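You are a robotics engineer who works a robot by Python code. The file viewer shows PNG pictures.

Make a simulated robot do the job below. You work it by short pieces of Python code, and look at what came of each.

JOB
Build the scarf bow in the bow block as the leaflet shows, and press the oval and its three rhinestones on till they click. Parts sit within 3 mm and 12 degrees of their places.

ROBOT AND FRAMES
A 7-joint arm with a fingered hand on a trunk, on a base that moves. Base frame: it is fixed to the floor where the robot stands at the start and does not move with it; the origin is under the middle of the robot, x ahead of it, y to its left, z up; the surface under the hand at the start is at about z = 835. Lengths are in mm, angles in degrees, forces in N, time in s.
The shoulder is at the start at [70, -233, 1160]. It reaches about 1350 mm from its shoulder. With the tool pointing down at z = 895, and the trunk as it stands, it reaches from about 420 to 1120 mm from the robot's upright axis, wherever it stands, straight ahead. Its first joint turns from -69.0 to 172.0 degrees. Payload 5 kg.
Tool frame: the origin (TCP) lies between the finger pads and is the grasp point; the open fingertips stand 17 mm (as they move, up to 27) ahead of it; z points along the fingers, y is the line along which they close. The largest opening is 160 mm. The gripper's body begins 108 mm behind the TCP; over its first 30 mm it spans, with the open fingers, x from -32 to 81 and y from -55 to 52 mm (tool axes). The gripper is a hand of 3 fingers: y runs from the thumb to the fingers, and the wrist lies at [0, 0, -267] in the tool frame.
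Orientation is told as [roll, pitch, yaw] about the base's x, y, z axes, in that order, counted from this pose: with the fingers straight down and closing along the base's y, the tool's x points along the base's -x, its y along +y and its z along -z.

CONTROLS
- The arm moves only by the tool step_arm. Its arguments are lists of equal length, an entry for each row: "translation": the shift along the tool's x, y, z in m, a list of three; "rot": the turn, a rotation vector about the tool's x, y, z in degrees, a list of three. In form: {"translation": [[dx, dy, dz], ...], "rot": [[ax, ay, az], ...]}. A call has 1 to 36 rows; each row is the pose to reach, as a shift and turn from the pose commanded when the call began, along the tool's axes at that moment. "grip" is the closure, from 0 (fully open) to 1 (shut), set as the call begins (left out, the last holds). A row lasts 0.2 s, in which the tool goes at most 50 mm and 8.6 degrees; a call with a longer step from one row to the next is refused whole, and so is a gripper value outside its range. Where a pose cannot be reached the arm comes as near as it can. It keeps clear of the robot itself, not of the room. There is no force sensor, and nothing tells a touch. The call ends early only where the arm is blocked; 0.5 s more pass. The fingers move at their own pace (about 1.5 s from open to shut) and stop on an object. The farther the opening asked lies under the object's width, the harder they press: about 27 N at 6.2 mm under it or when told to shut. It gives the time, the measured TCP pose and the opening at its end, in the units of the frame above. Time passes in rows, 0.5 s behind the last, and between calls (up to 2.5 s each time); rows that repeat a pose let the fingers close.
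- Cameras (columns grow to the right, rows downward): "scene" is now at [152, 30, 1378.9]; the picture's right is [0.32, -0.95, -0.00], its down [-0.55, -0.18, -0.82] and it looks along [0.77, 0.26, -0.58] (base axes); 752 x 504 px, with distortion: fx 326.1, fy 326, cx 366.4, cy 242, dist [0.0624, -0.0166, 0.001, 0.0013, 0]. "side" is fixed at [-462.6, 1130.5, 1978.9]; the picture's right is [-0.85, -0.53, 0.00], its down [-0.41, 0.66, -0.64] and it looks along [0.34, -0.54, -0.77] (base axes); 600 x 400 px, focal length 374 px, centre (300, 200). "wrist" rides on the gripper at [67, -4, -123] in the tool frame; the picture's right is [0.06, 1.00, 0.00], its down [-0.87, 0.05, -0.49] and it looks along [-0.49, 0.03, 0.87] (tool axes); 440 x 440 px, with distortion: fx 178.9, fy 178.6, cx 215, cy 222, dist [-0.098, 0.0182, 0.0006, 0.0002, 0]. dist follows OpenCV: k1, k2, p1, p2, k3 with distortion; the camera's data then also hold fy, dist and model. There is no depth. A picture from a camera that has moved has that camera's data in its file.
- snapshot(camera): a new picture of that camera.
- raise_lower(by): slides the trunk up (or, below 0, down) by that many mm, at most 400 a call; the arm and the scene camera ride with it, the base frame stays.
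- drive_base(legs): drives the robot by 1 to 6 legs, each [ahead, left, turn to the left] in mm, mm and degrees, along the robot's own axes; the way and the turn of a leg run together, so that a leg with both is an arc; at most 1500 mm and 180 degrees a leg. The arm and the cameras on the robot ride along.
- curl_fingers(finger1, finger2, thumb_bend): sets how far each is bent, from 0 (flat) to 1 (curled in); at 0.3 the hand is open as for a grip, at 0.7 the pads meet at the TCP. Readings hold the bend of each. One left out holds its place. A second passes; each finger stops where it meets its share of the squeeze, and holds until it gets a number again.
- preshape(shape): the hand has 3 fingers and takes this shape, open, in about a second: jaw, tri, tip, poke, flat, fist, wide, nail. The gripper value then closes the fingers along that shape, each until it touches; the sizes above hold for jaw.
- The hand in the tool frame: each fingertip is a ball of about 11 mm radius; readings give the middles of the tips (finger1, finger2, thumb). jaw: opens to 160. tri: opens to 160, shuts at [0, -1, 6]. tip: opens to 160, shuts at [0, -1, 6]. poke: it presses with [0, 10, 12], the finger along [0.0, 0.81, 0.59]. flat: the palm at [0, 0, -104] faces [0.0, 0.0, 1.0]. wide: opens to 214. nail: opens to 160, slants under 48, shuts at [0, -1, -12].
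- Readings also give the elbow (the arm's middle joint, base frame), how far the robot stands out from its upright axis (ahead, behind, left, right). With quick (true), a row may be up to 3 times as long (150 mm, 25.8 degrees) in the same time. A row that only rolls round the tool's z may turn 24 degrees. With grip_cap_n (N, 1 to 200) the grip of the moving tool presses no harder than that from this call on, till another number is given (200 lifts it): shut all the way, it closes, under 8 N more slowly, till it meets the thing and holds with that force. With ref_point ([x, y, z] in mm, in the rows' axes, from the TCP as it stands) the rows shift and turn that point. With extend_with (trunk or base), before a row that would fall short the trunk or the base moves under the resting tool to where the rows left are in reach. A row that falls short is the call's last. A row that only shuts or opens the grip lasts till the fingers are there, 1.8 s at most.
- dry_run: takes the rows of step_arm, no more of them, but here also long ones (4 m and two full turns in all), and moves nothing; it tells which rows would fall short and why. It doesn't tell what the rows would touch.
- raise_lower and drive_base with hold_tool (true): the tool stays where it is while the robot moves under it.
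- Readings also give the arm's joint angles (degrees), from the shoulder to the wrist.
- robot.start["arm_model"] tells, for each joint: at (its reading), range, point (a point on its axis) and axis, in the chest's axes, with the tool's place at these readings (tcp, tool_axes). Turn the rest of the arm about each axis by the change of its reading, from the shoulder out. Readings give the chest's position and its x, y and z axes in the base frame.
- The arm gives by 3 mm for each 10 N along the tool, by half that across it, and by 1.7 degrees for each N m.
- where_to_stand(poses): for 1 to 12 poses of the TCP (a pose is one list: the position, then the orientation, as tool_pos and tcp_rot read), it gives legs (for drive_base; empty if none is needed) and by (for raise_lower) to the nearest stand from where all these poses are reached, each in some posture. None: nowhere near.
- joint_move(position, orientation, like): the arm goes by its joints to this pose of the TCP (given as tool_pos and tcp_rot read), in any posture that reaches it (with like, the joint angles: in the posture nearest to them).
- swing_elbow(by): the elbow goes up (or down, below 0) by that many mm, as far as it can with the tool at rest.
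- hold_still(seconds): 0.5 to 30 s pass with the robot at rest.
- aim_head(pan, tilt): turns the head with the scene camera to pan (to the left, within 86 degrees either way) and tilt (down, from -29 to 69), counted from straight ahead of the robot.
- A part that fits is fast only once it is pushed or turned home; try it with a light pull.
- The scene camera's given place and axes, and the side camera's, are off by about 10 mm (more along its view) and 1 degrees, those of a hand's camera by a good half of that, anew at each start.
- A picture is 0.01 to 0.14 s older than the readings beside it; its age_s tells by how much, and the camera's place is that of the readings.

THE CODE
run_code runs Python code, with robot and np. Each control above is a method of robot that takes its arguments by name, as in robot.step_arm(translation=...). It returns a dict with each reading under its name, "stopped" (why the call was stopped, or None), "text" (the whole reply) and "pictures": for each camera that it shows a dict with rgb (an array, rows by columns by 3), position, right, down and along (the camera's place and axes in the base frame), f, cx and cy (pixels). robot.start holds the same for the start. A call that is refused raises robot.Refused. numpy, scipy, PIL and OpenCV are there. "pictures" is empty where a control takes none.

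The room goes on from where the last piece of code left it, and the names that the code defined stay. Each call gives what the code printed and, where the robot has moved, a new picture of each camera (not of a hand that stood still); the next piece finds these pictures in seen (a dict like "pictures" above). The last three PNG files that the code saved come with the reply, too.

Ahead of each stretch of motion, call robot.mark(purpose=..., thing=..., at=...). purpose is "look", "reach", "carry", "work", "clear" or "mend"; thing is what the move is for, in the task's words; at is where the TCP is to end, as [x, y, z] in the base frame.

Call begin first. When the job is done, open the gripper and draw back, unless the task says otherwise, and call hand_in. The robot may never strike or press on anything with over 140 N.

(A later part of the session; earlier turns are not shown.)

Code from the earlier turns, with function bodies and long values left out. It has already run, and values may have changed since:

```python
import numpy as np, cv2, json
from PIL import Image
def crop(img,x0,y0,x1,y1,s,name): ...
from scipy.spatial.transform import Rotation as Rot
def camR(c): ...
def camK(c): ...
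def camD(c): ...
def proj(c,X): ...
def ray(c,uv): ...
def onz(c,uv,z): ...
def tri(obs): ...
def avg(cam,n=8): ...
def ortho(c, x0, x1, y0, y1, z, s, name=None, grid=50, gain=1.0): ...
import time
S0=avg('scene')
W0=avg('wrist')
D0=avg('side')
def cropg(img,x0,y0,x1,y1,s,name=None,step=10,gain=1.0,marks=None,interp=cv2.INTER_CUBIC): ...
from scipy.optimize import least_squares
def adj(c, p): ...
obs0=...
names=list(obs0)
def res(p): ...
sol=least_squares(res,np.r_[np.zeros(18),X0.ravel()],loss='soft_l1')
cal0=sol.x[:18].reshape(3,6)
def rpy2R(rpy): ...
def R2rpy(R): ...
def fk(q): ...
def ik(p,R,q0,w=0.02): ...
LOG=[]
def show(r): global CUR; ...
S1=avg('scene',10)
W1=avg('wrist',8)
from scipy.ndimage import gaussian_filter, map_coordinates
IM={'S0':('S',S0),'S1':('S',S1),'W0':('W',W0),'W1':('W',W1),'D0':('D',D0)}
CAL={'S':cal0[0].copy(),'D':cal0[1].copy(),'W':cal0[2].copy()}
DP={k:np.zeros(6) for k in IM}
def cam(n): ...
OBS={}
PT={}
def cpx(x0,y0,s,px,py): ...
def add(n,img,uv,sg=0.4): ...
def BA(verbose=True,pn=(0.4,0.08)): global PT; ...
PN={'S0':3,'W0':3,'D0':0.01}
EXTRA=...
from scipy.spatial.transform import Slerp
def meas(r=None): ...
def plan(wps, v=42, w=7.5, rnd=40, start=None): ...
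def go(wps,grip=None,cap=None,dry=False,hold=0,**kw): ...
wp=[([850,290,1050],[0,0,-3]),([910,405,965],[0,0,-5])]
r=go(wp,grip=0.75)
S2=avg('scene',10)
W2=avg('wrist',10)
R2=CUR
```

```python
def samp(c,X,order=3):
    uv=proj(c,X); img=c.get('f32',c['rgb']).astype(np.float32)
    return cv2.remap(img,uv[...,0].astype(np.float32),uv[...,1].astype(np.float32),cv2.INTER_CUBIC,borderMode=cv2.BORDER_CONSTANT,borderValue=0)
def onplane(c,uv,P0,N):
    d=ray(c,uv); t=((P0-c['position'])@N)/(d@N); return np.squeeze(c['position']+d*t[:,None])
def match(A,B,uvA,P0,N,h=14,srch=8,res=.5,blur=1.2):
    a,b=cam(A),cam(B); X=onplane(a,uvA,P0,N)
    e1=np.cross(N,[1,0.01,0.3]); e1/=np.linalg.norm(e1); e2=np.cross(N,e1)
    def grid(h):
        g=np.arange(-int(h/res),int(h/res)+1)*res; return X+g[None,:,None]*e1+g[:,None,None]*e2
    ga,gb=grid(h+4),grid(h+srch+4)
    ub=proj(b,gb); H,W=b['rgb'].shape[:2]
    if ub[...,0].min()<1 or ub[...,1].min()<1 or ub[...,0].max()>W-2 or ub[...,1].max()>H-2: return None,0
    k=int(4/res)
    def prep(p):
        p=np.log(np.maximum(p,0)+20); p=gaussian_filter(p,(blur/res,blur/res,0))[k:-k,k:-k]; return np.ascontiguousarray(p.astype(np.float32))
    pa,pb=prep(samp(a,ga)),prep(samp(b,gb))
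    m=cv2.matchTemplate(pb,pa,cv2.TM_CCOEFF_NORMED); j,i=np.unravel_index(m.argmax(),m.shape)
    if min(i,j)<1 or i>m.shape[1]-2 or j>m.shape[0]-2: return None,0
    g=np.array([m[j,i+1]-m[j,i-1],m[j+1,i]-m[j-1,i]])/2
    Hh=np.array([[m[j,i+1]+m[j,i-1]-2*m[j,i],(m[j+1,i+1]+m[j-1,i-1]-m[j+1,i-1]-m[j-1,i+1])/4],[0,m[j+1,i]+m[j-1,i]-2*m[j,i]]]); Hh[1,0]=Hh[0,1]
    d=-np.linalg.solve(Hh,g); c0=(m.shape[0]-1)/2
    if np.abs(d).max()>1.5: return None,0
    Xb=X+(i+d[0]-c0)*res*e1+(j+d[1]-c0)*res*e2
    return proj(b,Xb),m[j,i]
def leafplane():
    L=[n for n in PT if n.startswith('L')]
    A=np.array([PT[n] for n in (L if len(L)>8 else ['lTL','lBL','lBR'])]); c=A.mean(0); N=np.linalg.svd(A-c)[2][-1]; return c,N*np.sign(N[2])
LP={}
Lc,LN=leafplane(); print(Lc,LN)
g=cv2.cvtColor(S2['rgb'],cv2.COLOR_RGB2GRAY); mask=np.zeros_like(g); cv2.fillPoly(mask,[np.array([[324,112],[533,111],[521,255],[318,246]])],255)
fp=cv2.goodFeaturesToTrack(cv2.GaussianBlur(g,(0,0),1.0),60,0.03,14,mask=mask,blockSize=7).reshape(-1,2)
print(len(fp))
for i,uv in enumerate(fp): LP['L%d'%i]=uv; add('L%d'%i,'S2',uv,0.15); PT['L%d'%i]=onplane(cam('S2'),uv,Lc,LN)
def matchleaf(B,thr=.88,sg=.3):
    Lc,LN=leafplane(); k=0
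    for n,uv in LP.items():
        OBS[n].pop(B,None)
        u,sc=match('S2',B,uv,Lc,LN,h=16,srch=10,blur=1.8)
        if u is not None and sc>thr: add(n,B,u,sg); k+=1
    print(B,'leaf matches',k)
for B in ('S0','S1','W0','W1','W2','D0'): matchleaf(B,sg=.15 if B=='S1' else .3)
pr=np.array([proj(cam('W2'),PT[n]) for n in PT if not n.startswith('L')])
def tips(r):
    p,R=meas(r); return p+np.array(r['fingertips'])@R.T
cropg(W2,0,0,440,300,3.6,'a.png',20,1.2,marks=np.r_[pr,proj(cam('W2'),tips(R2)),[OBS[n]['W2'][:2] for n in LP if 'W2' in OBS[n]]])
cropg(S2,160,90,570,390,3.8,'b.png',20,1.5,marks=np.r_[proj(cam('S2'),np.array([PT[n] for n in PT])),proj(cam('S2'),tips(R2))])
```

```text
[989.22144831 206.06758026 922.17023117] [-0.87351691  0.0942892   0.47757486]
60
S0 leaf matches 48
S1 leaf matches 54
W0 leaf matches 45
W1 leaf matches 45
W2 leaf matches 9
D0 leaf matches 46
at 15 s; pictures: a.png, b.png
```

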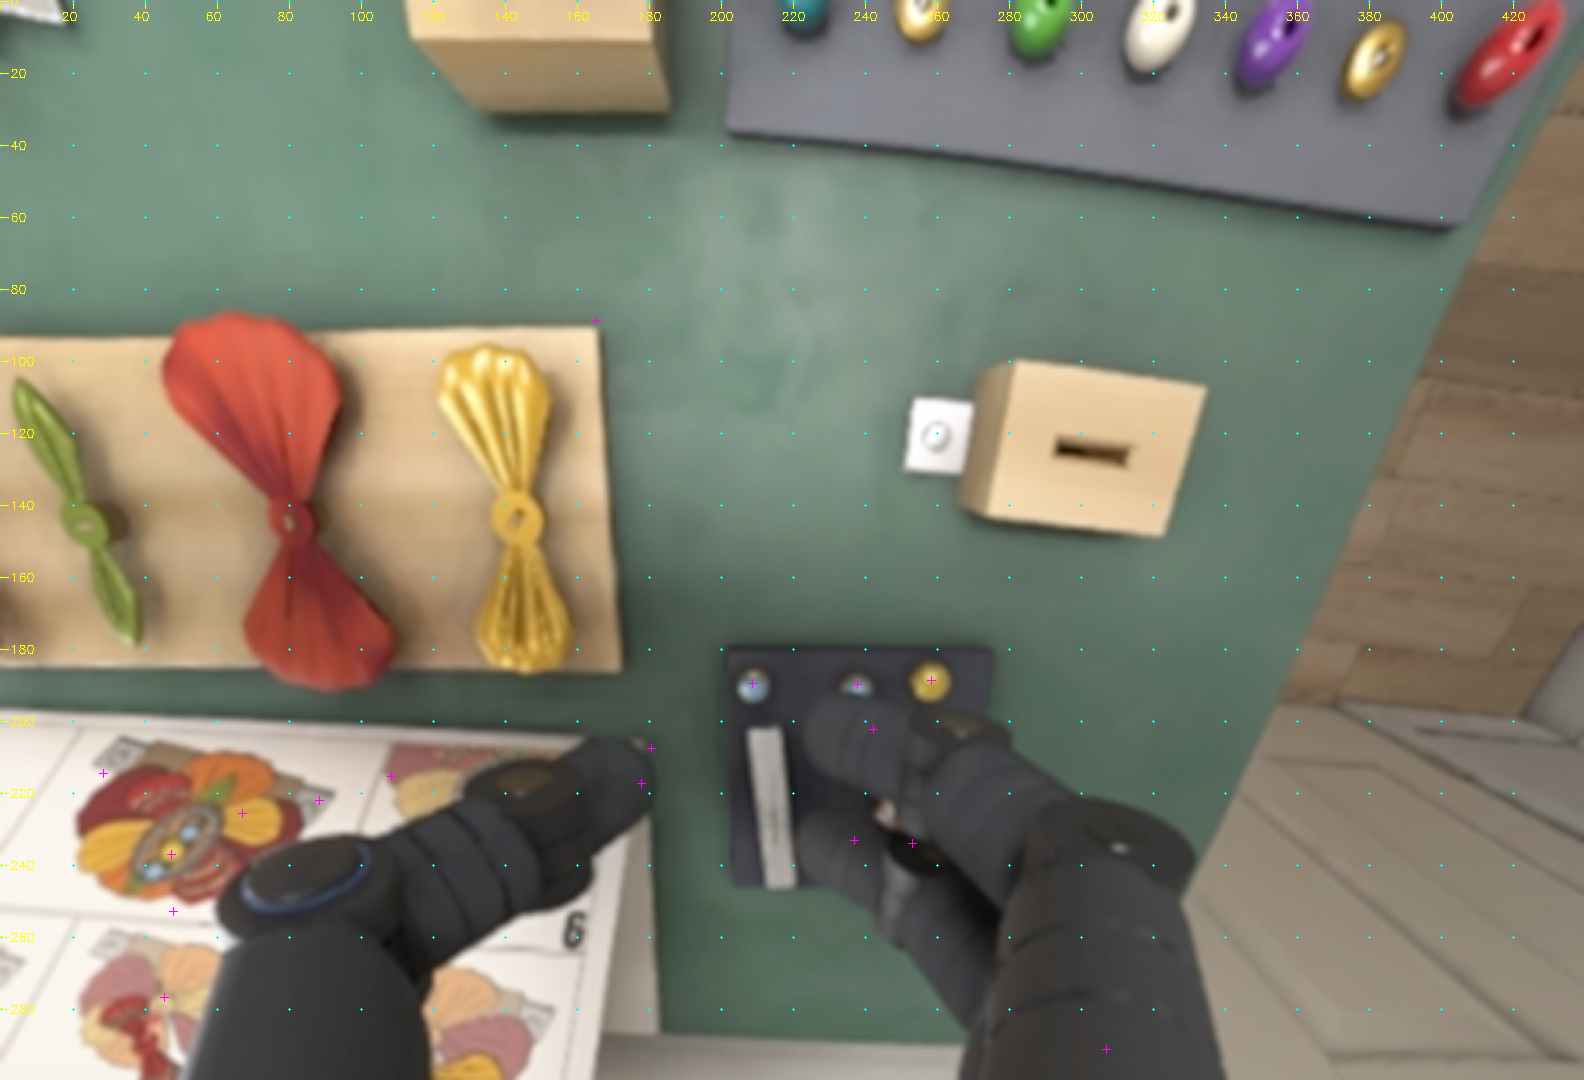

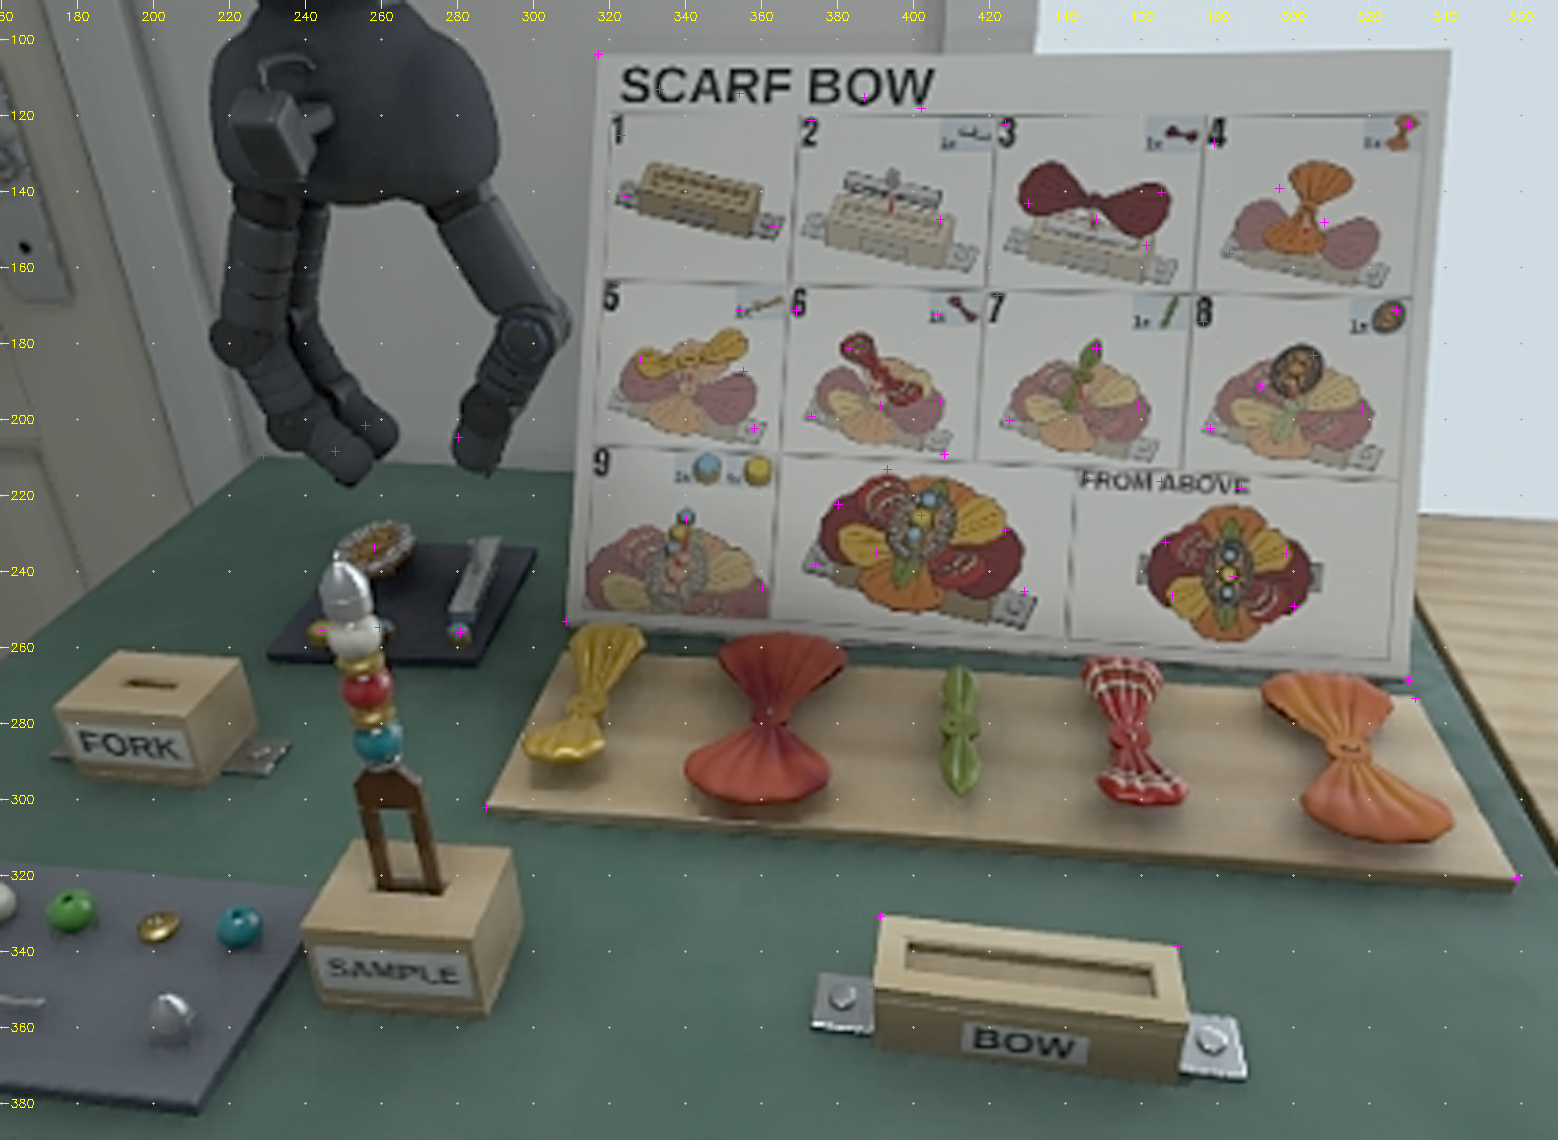

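```python
def rodr(v):
    return cv2.Rodrigues(np.asarray(v,float))[0]
def adj(c,p):
    R=camR(c); d=dict(c); d['position']=c['position']+R.T@np.asarray(p[:3])
    d['right'],d['down'],d['along']=(R.T@rodr(np.radians(p[3:6]))).T; return d
for t,c in IM.values():   # orthonormalise rounded axes
    U,_,Vt=np.linalg.svd(camR(c)); c['right'],c['down'],c['along']=U@Vt
def rect(p):
    cx,cy,z,yaw,a,b=p[:6]; c,s=np.cos(np.radians(yaw)),np.sin(np.radians(yaw))
    L=np.array([[-1,1],[-1,-1],[1,-1],[1,1]])*[a/2,b/2]   # FL,FR,BR,BL ; sides 0 front,1 right,2 back,3 left
    return np.c_[cx+c*L[:,0]-s*L[:,1],cy+s*L[:,0]+c*L[:,1],np.full(4,z)]
def lin(img): return (np.maximum(img,0)/255.)**2.2
def prof_edge(c,p,n,srch=2.5,sm=0.5,pol=0,tw=1.0):
    img=c.get('f32',c['rgb']).astype(np.float32); t=np.arange(-srch-2,srch+2.01,.1); tg=np.array([-n[1],n[0]])
    q=p+t[:,None,None]*n+np.linspace(-tw,tw,3)[None,:,None]*tg
    if q[...,0].min()<1 or q[...,1].min()<1 or q[...,0].max()>img.shape[1]-2 or q[...,1].max()>img.shape[0]-2: return None
    v=np.stack([map_coordinates(img[...,k],[q[...,1],q[...,0]],order=1) for k in range(3)],-1).mean(1)
    g=gaussian_filter(v,(sm*10,0),order=(1,0),mode='nearest')*10
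    m=np.linalg.norm(g,axis=1) if pol==0 else pol*g.sum(1)/1.732
    m=m[20:-20]; i=m.argmax()
    if i==0 or i==len(m)-1: return None
    return p+t[20+i]*n,m[i],t[20+i]
def edgepts(c,A,B,srch=2.5,pol=0,thr=4,trim=3,step=2.0,tol=.45):
    # pol: +1 brighter to the left-hand normal side n
    a,b=proj(c,A),proj(c,B); L=np.linalg.norm(a-b)
    if not np.isfinite(L) or L<2*trim+2: return np.zeros((0,2))
    ts=np.linspace(trim/L,1-trim/L,int(min(60,max(3,(L-2*trim)/step)))); out=[]
    for t in ts:
        X=A+(B-A)*t
        Y=camR(c)@(X-c['position'])
        if Y[2]<=0 or np.hypot(Y[0],Y[1])/Y[2]>1.9: continue
        p=proj(c,X); d=proj(c,X+(B-A)*1e-3)-p; d/=np.linalg.norm(d); n=np.array([-d[1],d[0]])
        e=prof_edge(c,p,n,srch,pol=pol)
        if e and e[1]>thr: out.append([*e[0],t,e[2]])
    out=np.array(out).reshape(-1,4)
    if len(out)<3: return np.zeros((0,2))
    best=None; rng=np.random.default_rng(0)
    for _ in range(80):
        i,j=rng.choice(len(out),2,replace=False); k=(out[j,3]-out[i,3])/(out[j,2]-out[i,2])
        if abs(k)>2*srch: continue
        inl=np.abs(out[i,3]+k*(out[:,2]-out[i,2])-out[:,3])<tol
        if best is None or inl.sum()>best.sum(): best=inl
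    if best is None or best.sum()<3: return np.zeros((0,2))
    return out[best,:2]
RC={'board':[830,145,840.3,-3.9,118.5,408],'blk':[695.6,140,862.8,-6.2,32,100]}
s2=cam('S2'); w2=cam('W2')
def rfrom(c,uvs,z):
    X=onz(c,uvs,z); ctr=X.mean(0); ey=(X[0]-X[1]+X[3]-X[2])/2; ex=(X[2]-X[1]+X[3]-X[0])/2
    return [ctr[0],ctr[1],z,np.degrees(np.arctan2(-ey[0],ey[1])),np.linalg.norm(ex),np.linalg.norm(ey)]
RC['rec']=rfrom(cam('S1'),[cpx(360,250,7.5,*p) for p in [(276,714),(770,772),(763,707),(280,655)]],862.8)
RC['pad']=rfrom(cam('S1'),[cpx(220,215,9,*p) for p in [(90,432),(585,447),(727,182),(320,168)]],839)
X,e=tri([(s2,np.array(cpx(160,90,3.8,177,717))),(w2,np.array(cpx(0,0,3.6,1015,359)))]); print('fork',X,e)
RC['fork']=rfrom(w2,[cpx(0,0,3.6,*p) for p in [(1207,386),(1015,359),(985,517),(1164,536)]],X[2])
X,e=tri([(s2,np.array(cpx(160,90,3.8,513,848))),(w2,np.array(cpx(0,0,3.6,412,38)))]); print('sample',X,e)
RC['samp']=rfrom(s2,[cpx(160,90,3.8,*p) for p in [(303,922),(480,931),(513,848),(352,840)]],X[2])
for k in RC: RC[k]=np.array(RC[k],float); print(k,np.round(RC[k],1))
ED={}
def getedges(i,r,sides=(0,1,2,3),srch=2.5,bright=True,**kw):
    c=cam(i); Q=rect(RC[r]); ctr=proj(c,Q.mean(0))
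    for sd in sides:
        A,B=Q[sd],Q[(sd+1)%4]
        # corners run FL,FR,BR,BL = counter-clockwise from above -> inside is at -n in the picture
        pol=0 if bright is None else (-1 if bright else 1)
        e=edgepts(c,A,B,srch,pol,**kw)
        ED.pop((i,r,sd),None)
        if len(e): ED[(i,r,sd)]=e
def alledges(i,srch=2.5):
    t=i[0]
    getedges(i,'board',srch=srch); getedges(i,'blk',srch=srch); getedges(i,'fork',srch=srch); getedges(i,'samp',srch=srch)
    getedges(i,'rec',bright=False,srch=min(srch,2))
    getedges(i,'pad',(2,3),bright=False,srch=srch,thr=2.5)
for i in ('S0','S1','S2','W0','W1','W2'): alledges(i)
def edraw(i): 
    L=[v for k,v in ED.items() if k[0]==i]; return np.concatenate(L) if L else np.zeros((0,2))
def dots(im,x0,y0,s,P,col=(255,0,255),r=1):
    for m in np.reshape(P,(-1,2)):
        if np.all(np.isfinite(m)) and np.abs(m).max()<5000: cv2.circle(im,(int(round((m[0]-x0+.5)*s)),int(round((m[1]-y0+.5)*s))),r,col,-1)
    return im
def sv(im,n): Image.fromarray(im).save(n)
sv(dots(cropg(S2,160,220,570,390,3.8,None,0,1.5),160,220,3.8,edraw('S2')),'a.png')
sv(dots(cropg(W2,0,0,440,300,3.4,None,0,1.2),0,0,3.4,edraw('W2')),'b.png')
sv(dots(cropg(W1,100,70,440,260,4.5,None,0,1.),100,70,4.5,edraw('W1')),'c.png')
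```

```text
fork [814.89417866 483.25179205 871.78895522] [array([1. , 0.1]), array([ 1.3, -0.6])]
sample [737.28428189 321.91537867 872.07936735] [array([ 0.4, -0.2]), array([ 0.5, -0.4])]
board [830.  145.  840.3  -3.9 118.5 408. ]
blk [695.6 140.  862.8  -6.2  32.  100. ]
rec [695.9 139.2 862.8  -6.1  13.7  81.2]
pad [971.6 438.2 839.   -2.6 119.7 106.4]
fork [840.8 510.3 871.8  -5.4  45.1  61.7]
samp [718.1 353.5 872.1  -2.7  40.8  61.2]
at 15 s; pictures: a.png, b.png, c.png
```

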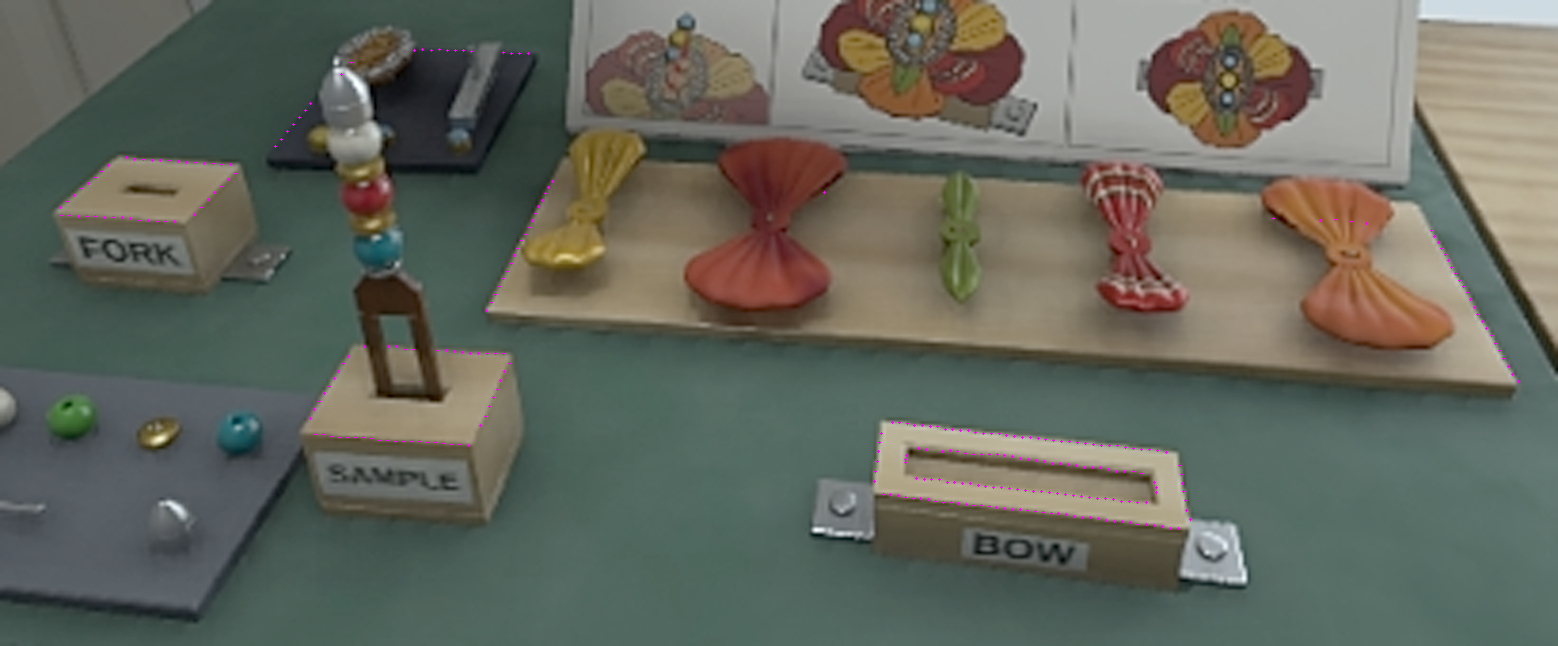

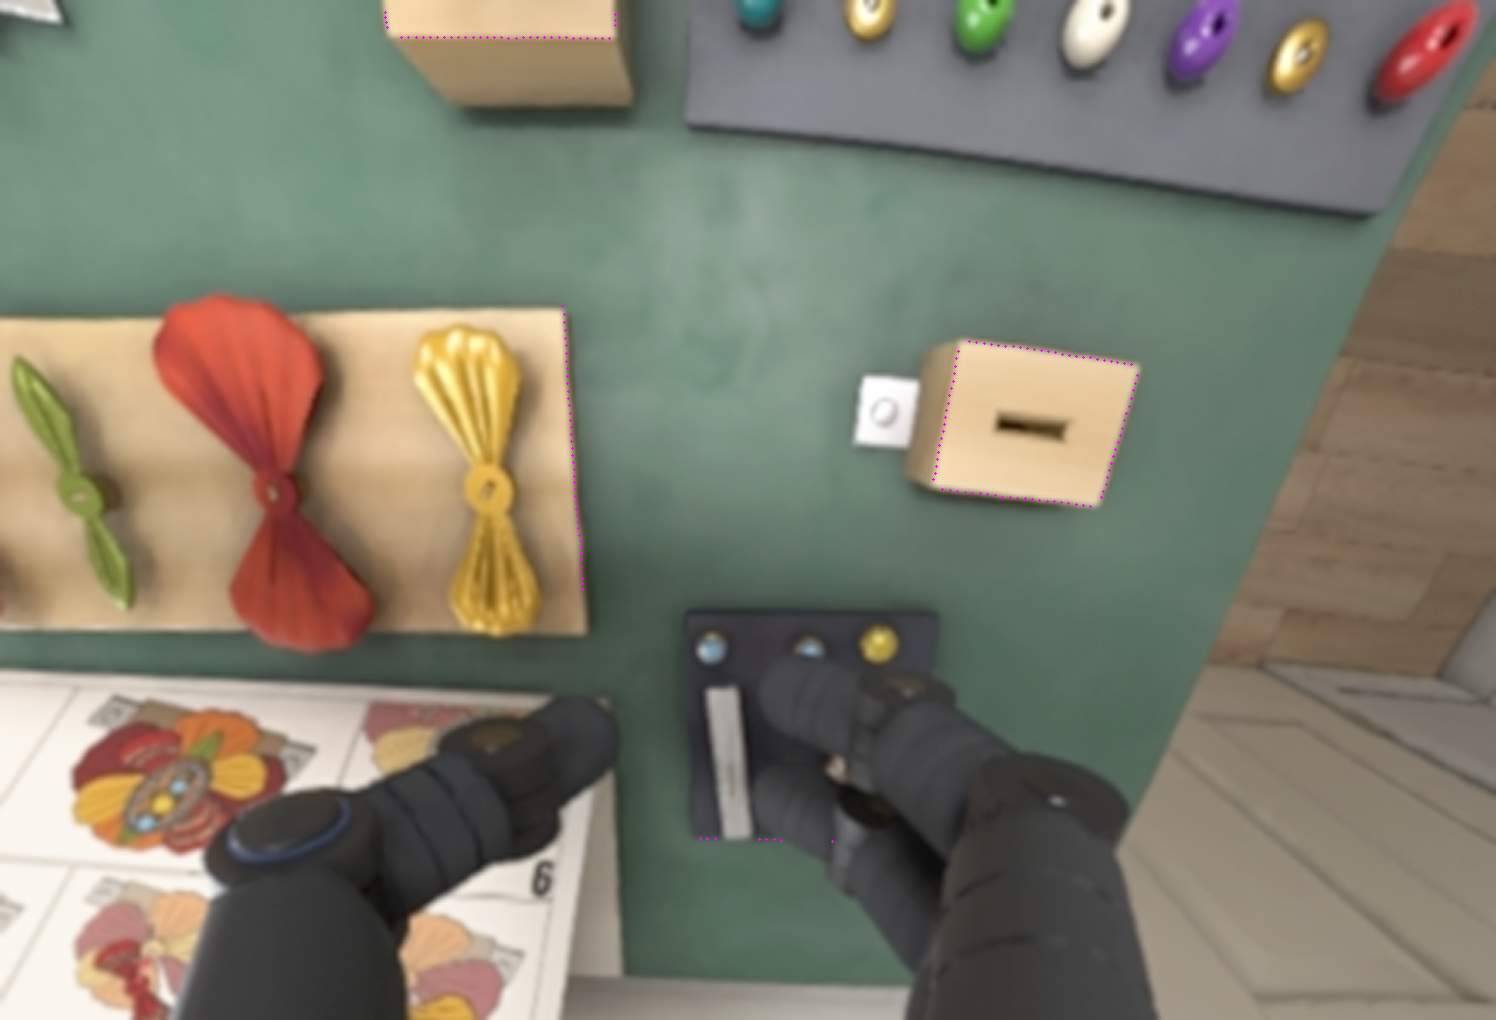

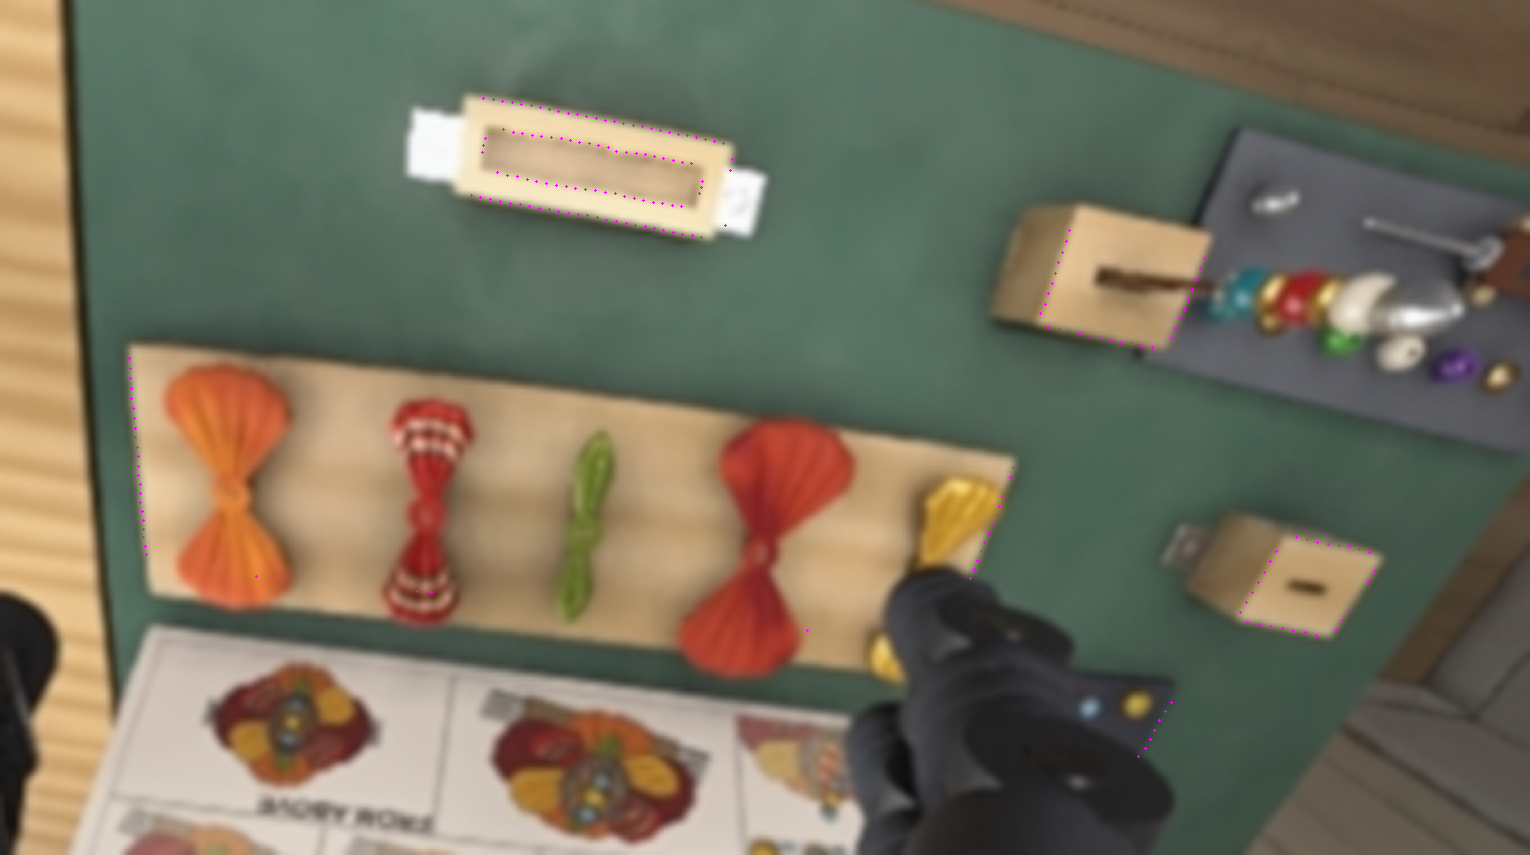

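```python
RC['board']=np.array([843,145,840.3,-3.8,118.5,408.])
for i in ('S0','S1','S2','W0','W1','W2'): alledges(i)
def und(c,uv):
    return cv2.undistortPointsIter(np.asarray(uv,float).reshape(-1,1,2),camK(c),camD(c),None,None,(3,100,1e-10)).reshape(-1,2)
LPL=np.r_[leafplane()[0]@leafplane()[1],0,0]; LN0=leafplane()[1].copy(); LC0=leafplane()[0].copy(); LPL=np.zeros(3)
LE1=np.cross(LN0,[0,0,1.]); LE1/=np.linalg.norm(LE1); LE2=np.cross(LN0,LE1)
def lplane(p):
    N=LN0+p[1]*.01*LE1+p[2]*.01*LE2; return LC0+p[0]*LN0,N/np.linalg.norm(N)
def leafplane(): return lplane(LPL)
TIPOBS=[]  # (img, finger index, uv, sigma, reading)
TB=np.zeros(9)
def rob(e,k=2.): return np.sign(e)*np.sqrt(2*k*k*(np.sqrt(1+e*e/k/k)-1))
BIAS={'S':0.,'W':0.}
def BA(pn=(0.35,0.06),use=None,verbose=True):
    global LPL,TB
    ims=list(use or IM); pts=[n for n in OBS if not n.startswith('L') and sum(i in ims for i in OBS[n])>=2]
    for n in pts:
        if n not in PT: PT[n]=tri([(cam(i),np.array(o[:2])) for i,o in OBS[n].items()])[0]
    rs=list(RC); ix={n:i for i,n in enumerate(pts)}; Ln=list(LP); Luv=und(S2,np.array([LP[n] for n in Ln]))
    o1=18+6*len(ims); o2=o1+3*len(pts); o3=o2+6*len(rs)
    D={}
    for i in ims:
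        c=IM[i][1]; a=[n for n in pts if i in OBS[n]]; l=[k for k,n in enumerate(Ln) if i in OBS[n] and i!='S2']
        D[i]=dict(a=[ix[n] for n in a],oa=np.array([OBS[n][i] for n in a]).reshape(-1,3),l=l,ol=np.array([OBS[Ln[k]][i] for k in l]).reshape(-1,3),
                  e=[(rs.index(k[1]),k[2],np.c_[und(c,v),np.ones(len(v))]) for k,v in ED.items() if k[0]==i],t=[t for t in TIPOBS if t[0]==i])
    def cams(p,i):
        t,c=IM[i]; j=ims.index(i); k='SDW'.index(t); return adj(adj(c,p[18+6*j:24+6*j]),p[6*k:6*k+6])
    def blk(p,i,raw=False):
        c=cams(p,i); d=D[i]; r=[]; X=p[o1:o2].reshape(-1,3); R=camR(c); t=IM[i][0]; j=ims.index(i)
        if d['a']: r.append(rob(((proj(c,X[d['a']])-d['oa'][:,:2])/d['oa'][:,2:]).ravel()))
        if d['l']:
            s=cams(p,'S2'); dd=np.c_[Luv[d['l']],np.ones(len(d['l']))]@camR(s); P0,N=lplane(p[o3:o3+3])
            XL=s['position']+dd*(((P0-s['position'])@N)/(dd@N))[:,None]
            r.append(rob(((proj(c,XL)-d['ol'][:,:2])/d['ol'][:,2:]).ravel()/1.5))
        for k,sd,u in d['e']:
            Q=(rect(p[o2+6*k:o2+6*k+6])-c['position'])@R.T; n=np.cross(Q[sd],Q[(sd+1)%4]); n/=np.hypot(n[0],n[1])
            e=u@n*c['f']+p[o3+12+'SW'.index(t)]*(-1 if rs[k] in('rec','pad') else 1) if t!='D' else u@n*c['f']
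            r.append(rob(e/.25)/np.sqrt(max(1,len(u)/2.5)))
        for _,k,uv,sg,rd in d['t']:
            P_,R_=meas(rd); x=P_+R_@(np.array(rd['fingertips'][k])+p[o3+3+3*k:o3+6+3*k])
            cc=adj(IM[i][1],p[12:18]) if t=='W' else c
            if t=='W':  # the hand camera rides with the tool: use its mount
                cc=adj(wmount(),p[12:18]); x=np.array(rd['fingertips'][k])+p[o3+3+3*k:o3+6+3*k]
            r.append(rob((proj(cc,x)-uv)/sg))
        r.append(p[18+6*j:24+6*j]/np.array([pn[0]]*3+[pn[1]]*3)/PN.get(i,1.))
        return np.concatenate(r)
    def glob(p):
        X=p[o1:o2].reshape(-1,3); P_={n:X[ix[n]] for n in pts}; Rr={n:p[o2+6*k:o2+6*k+6] for k,n in enumerate(rs)}
        r=[p[:18]/np.array([8,8,14,.9,.9,.9]*2+[5,5,8,.55,.55,.55]),p[o3+3:o3+12]/1.0,p[o3+12:o3+14]/.3]
        r.append([(Rr['rec'][2]-Rr['blk'][2])/.05,(Rr['rec'][3]-Rr['blk'][3])/.05,(Rr['rec'][0]-Rr['blk'][0])/.3,(Rr['rec'][1]-Rr['blk'][1])/.3,(Rr['fork'][2]-Rr['samp'][2])/2])
        r.append(np.concatenate([(Rr[n]-RC[n])/20 for n in rs]))
        for f in EXTRA:
            try: r.append(np.atleast_1d(f(P_)))
            except KeyError: pass
        return np.concatenate(r)
    p=np.r_[np.concatenate([CAL[k] for k in 'SDW']),np.concatenate([DP.get(i,np.zeros(6)) for i in ims]),np.concatenate([PT[n] for n in pts]),np.concatenate([RC[n] for n in rs]),LPL,TB,BIAS['S'],BIAS['W']]
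    def deps(i):
        d=D[i]; j=ims.index(i); k='SDW'.index(IM[i][0]); s=set(range(6*k,6*k+6))|set(range(18+6*j,24+6*j))|set(range(o3,o3+14))
        if d['l']: js=ims.index('S2'); s|=set(range(6))|set(range(18+6*js,24+6*js))
        for a in d['a']: s|=set(range(o1+3*a,o1+3*a+3))
        for k,_,_ in d['e']: s|=set(range(o2+6*k,o2+6*k+6))
        return sorted(s)
    blocks=[((lambda p,i=i:blk(p,i)),deps(i)) for i in ims]+[(glob,list(range(18))+list(range(o1,len(p))))]
    tot=lambda p:sum((f(p)**2).sum() for f,_ in blocks)
    for it in range(12):
        H=np.zeros((len(p),len(p))); g=np.zeros(len(p)); c0=0
        for f,dp in blocks:
            r0=f(p); J=np.zeros((len(r0),len(dp))); c0+=r0@r0
            for a,k in enumerate(dp):
                q=p.copy(); q[k]+=1e-4; J[:,a]=(f(q)-r0)/1e-4
            H[np.ix_(dp,dp)]+=J.T@J; g[dp]+=J.T@r0
        st=-np.linalg.solve(H+1e-6*np.eye(len(p)),g); a=1
        while tot(p+a*st)>c0 and a>1e-3: a/=2
        p=p+a*st
        if np.abs(a*st).max()<.02: break
    for j,k in enumerate('SDW'): CAL[k]=p[6*j:6*j+6]
    for j,i in enumerate(ims): DP[i]=p[18+6*j:24+6*j]
    for n in pts: PT[n]=p[o1:o2].reshape(-1,3)[ix[n]]
    for k,n in enumerate(rs): RC[n]=p[o2+6*k:o2+6*k+6]
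    LPL=p[o3:o3+3]; TB=p[o3+3:o3+12]; BIAS['S'],BIAS['W']=p[o3+12:o3+14]
    if verbose:
        sd=np.sqrt(np.diag(np.linalg.inv(H+1e-6*np.eye(len(p)))))
        print('it',it,'cost',round(tot(p),1))
        for j,k in enumerate('SDW'): print(k,np.round(CAL[k],2),'+-',np.round(sd[6*j:6*j+6],2))
        for i in ims: r=blk(p,i); print(i,len(r),round(r@r,1),'dp',np.round(DP[i],2))
        for k,n in enumerate(rs): print(n,np.round(RC[n],2),'+-',np.round(sd[o2+6*k:o2+6*k+4],2))
        print('tipbias',np.round(TB,1),'edge',np.round(p[o3+12:],2))
def mount(c,r):
    p,R=meas(r); d=dict(c); d['position']=R.T@(c['position']-p); d['right'],d['down'],d['along']=camR(c)@R; return d
for c,r in ((W0,robot.start),(W2,R2)):
    m=mount(c,r); print(np.round(m['position'],2),np.round(camR(m),4).tolist())
WM=mount(W2,R2)
def wmount(): return WM
for k,(px,py) in enumerate([(770,495),(735,772),(175,600)]): TIPOBS.append(('W2',k,np.array(cpx(150,150,9,px,py)),1.0,R2))
for k,(px,py) in enumerate([(420,725),(483,668),(722,700)]): TIPOBS.append(('S2',k,np.array(cpx(205,130,9,px,py)),0.8,R2))
for n,(px,py) in (('blu2',(533,370)),('yel',(977,355))): add(n,'W2',cpx(150,150,9,px,py),.7)
for n in ('bFL','bFR','bBR','kFL','kBL','kBR'): OBS[n]={k:v for k,v in OBS[n].items() if k[0]=='D'}
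EXTRA=[lambda P:[(P[n][2]-P['lBL'][2])/2 for n in ('tFL','tBL','tFR','lBR')]]
t=time.time(); BA(); print(time.time()-t)
for i in ('S0','S1','S2','W0','W1','W2'): alledges(i,2)
for B in ('S0','S1','W0','W1','W2','D0'): matchleaf(B,sg=.15 if B=='S1' else .3)
BA()
for n in ('lTL','lBL','lBR','pin','tFL','tFR','yel','blu1','blu2','oval'): print(n,np.round(PT[n],1))
```

```text
[  66.83   -5.27 -120.98] [[0.0602, 0.9982, -0.0006], [-0.8673, 0.052, -0.495], [-0.4941, 0.0304, 0.8689]]
[  66.7    -3.98 -121.63] [[0.0628, 0.998, -0.0019], [-0.8681, 0.0537, -0.4935], [-0.4924, 0.0326, 0.8697]]
it 6 cost 454.2
S [ 4.66  3.38  1.65 -1.52 -0.1   0.88] +- [1.27 1.42 1.57 0.13 0.1  0.09]
D [-2.27 -1.07 -1.07  0.43  0.27 -0.19] +- [6.98 6.8  5.82 0.18 0.21 0.18]
W [10.61 -2.73 -9.48 -0.63 -0.23  0.54] +- [0.76 0.83 1.4  0.14 0.08 0.11]
S0 337 107.4 dp [ 0.45  1.   -0.95 -0.   -0.05 -0.  ]
S1 522 53.9 dp [-0.01 -0.    0.    0.    0.    0.  ]
W0 413 92.8 dp [ 0.31  0.94 -0.24  0.09 -0.03 -0.04]
W1 398 78.8 dp [ 0.12 -0.04  0.08  0.02  0.02  0.03]
D0 120 8.4 dp [-0. -0. -0.  0.  0. -0.]
S2 411 36.5 dp [-0.03 -0.1   0.1  -0.01  0.    0.  ]
W2 259 53.8 dp [-0.08  0.01 -0.12 -0.04 -0.02 -0.02]
board [843.68 149.85 843.08  -3.99 119.95 410.12] +- [1.22 0.8  1.23 0.12]
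blk [696.2  144.86 864.88  -5.84  32.45 100.58] +- [1.2  0.87 1.28 0.18]
rec [695.88 144.54 864.84  -5.83  14.81  82.66] +- [1.2  0.87 1.28 0.18]
pad [975.13 444.99 841.74  -4.99 121.14 109.89] +- [9.03 8.99 1.45 0.49]
fork [839.76 515.02 875.74  -5.78  44.43  60.11] +- [1.2  0.89 1.21 0.28]
samp [716.47 359.84 875.43  -3.52  44.12  60.08] +- [1.17 0.87 1.25 0.23]
tipbias [-0.4  0.5 -0.1 -0.6  0.9 -0.3  0.9 -1.5  0.6] edge [-0.09 -0.15]
10.764182806015015
S0 leaf matches 48
S1 leaf matches 54
W0 leaf matches 45
W1 leaf matches 45
W2 leaf matches 8
D0 leaf matches 46
it 3 cost 333.9
S [ 5.34  3.23  1.37 -1.53 -0.16  0.87] +- [1.28 1.39 1.56 0.12 0.1  0.09]
D [-2.18 -1.23 -2.44  0.43  0.28 -0.21] +- [6.98 6.8  5.83 0.18 0.21 0.18]
W [10.45 -2.57 -9.53 -0.6  -0.18  0.53] +- [0.76 0.83 1.4  0.14 0.08 0.11]
S0 337 20.0 dp [ 0.04  0.69 -0.72 -0.02  0.01 -0.02]
S1 526 57.4 dp [ 0.06 -0.   -0.02  0.   -0.    0.01]
W0 422 81.6 dp [ 0.2   0.94 -0.23  0.08 -0.04 -0.05]
W1 408 54.8 dp [ 0.09 -0.03  0.1   0.01 -0.    0.03]
D0 120 8.4 dp [-0. -0. -0.  0.  0. -0.]
S2 412 39.3 dp [-0.05 -0.07  0.1  -0.    0.    0.  ]
W2 271 50.7 dp [-0.05  0.01 -0.15 -0.03  0.01 -0.02]
board [843.81 149.78 842.94  -3.97 120.24 410.53] +- [1.21 0.8  1.23 0.12]
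blk [696.18 144.52 864.85  -5.83  32.64 100.56] +- [1.2  0.87 1.28 0.18]
rec [695.86 144.29 864.82  -5.82  14.64  82.54] +- [1.2  0.87 1.28 0.18]
pad [974.82 446.17 841.56  -3.4  120.94 110.46] +- [9.02 8.98 1.31 0.38]
fork [839.67 515.23 875.66  -5.71  44.66  60.38] +- [1.2  0.89 1.21 0.28]
samp [716.31 359.77 875.42  -3.45  44.37  60.26] +- [1.17 0.86 1.25 0.22]
tipbias [-0.4  0.5 -0.1 -0.6  0.9 -0.3  0.8 -1.5  0.5] edge [-0.04 -0.09]
lTL [1098.8  340.8 1102.1]
lBL [957.6 357.5 836.6]
lBR [912.4 -65.7 837.8]
pin [ 715.   358.2 1009. ]
tFL [663.5 661.2 836.2]
tFR [591.1 -51.9 834.9]
yel [923.9 475.3 850.6]
blu1 [924.4 445.1 852.7]
blu2 [924.3 404.4 850.1]
oval [994.1 470.7 861.4]
at 15 s; pictures: none, as the robot has not moved
```

```python
s2=cam('S2'); w2=cam('W2')
pw=[(603,467),(517,472),(566,870),(642,870)]; ps=[(657,1087),(718,1090),(783,912),(735,913)]
Q=[]
for a,b in zip(pw,ps):
    X,e=tri([(w2,np.array(cpx(150,150,9,*a))),(s2,np.array(cpx(205,130,9,*b)))]); Q.append(X); print(np.round(X,1),e)
Q=np.array(Q); ex=(Q[2]+Q[3]-Q[0]-Q[1])/2
print('ctr',Q.mean(0),'yaw',np.degrees(np.arctan2(ex[1],ex[0])),'len',np.linalg.norm(ex))
print('blade top',tri([(w2,np.array(cpx(150,150,9,588,755))),(s2,np.array(cpx(205,130,9,710,922)))]))
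print('blade bot',tri([(w2,np.array(cpx(150,150,9,580,675))),(s2,np.array(cpx(205,130,9,715,995)))]))
print('thumb knuckle',tri([(w2,np.array(cpx(0,0,3.6,305,875))),(s2,np.array(cpx(205,130,9,838,440)))]))
p,R=meas(R2)
print(onplane(s2,cpx(205,130,9,947,410),p,R[:,0])-p)
ortho(w2,880,1060,330,530,849,6,'a.png',grid=20,gain=1.4)
ortho(w2,770,930,130,370,847,6,'b.png',grid=20)
def cstack(c,x0,y0,x1,y1,s,g=1.5): return cropg(c,x0,y0,x1,y1,s,None,10,g,interp=cv2.INTER_LANCZOS4)
sv(np.hstack([cstack(S1,268,222,304,268,20,1.8),cstack(S2,268,222,304,268,20,1.8)]),'c.png')
```

```text
[940.8 414.9 852.4] [array([-0.2,  0.1]), array([-0.2,  0.1])]
[941.3 401.1 851.7] [array([ 0., -0.]), array([ 0., -0.])]
[1021.6  406.1  854. ] [array([ 0.2, -0.1]), array([ 0.2, -0.1])]
[1024.7  419.8  851.5] [array([-0.2,  0.1]), array([-0.2,  0.1])]
ctr [982.10191531 410.48969564 852.399454  ] yaw 3.4713862341335298 len 82.30899090477622
blade top (array([984.2391027 , 411.5325263 , 871.03615145]), [array([ 0.2, -0.2]), array([ 0.2, -0.1])])
blade bot (array([977.87563591, 410.61679671, 855.42294727]), [array([ 0.4, -0.2]), array([ 0.3, -0.2])])
thumb knuckle (array([ 888.97830786,  341.83904526, 1018.50311331]), [array([-0.1,  0.1]), array([-0. ,  0.1])])
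[ -7.08735157 -78.80636852  54.9906845 ]
at 15 s; pictures: a.png, b.png, c.png
```

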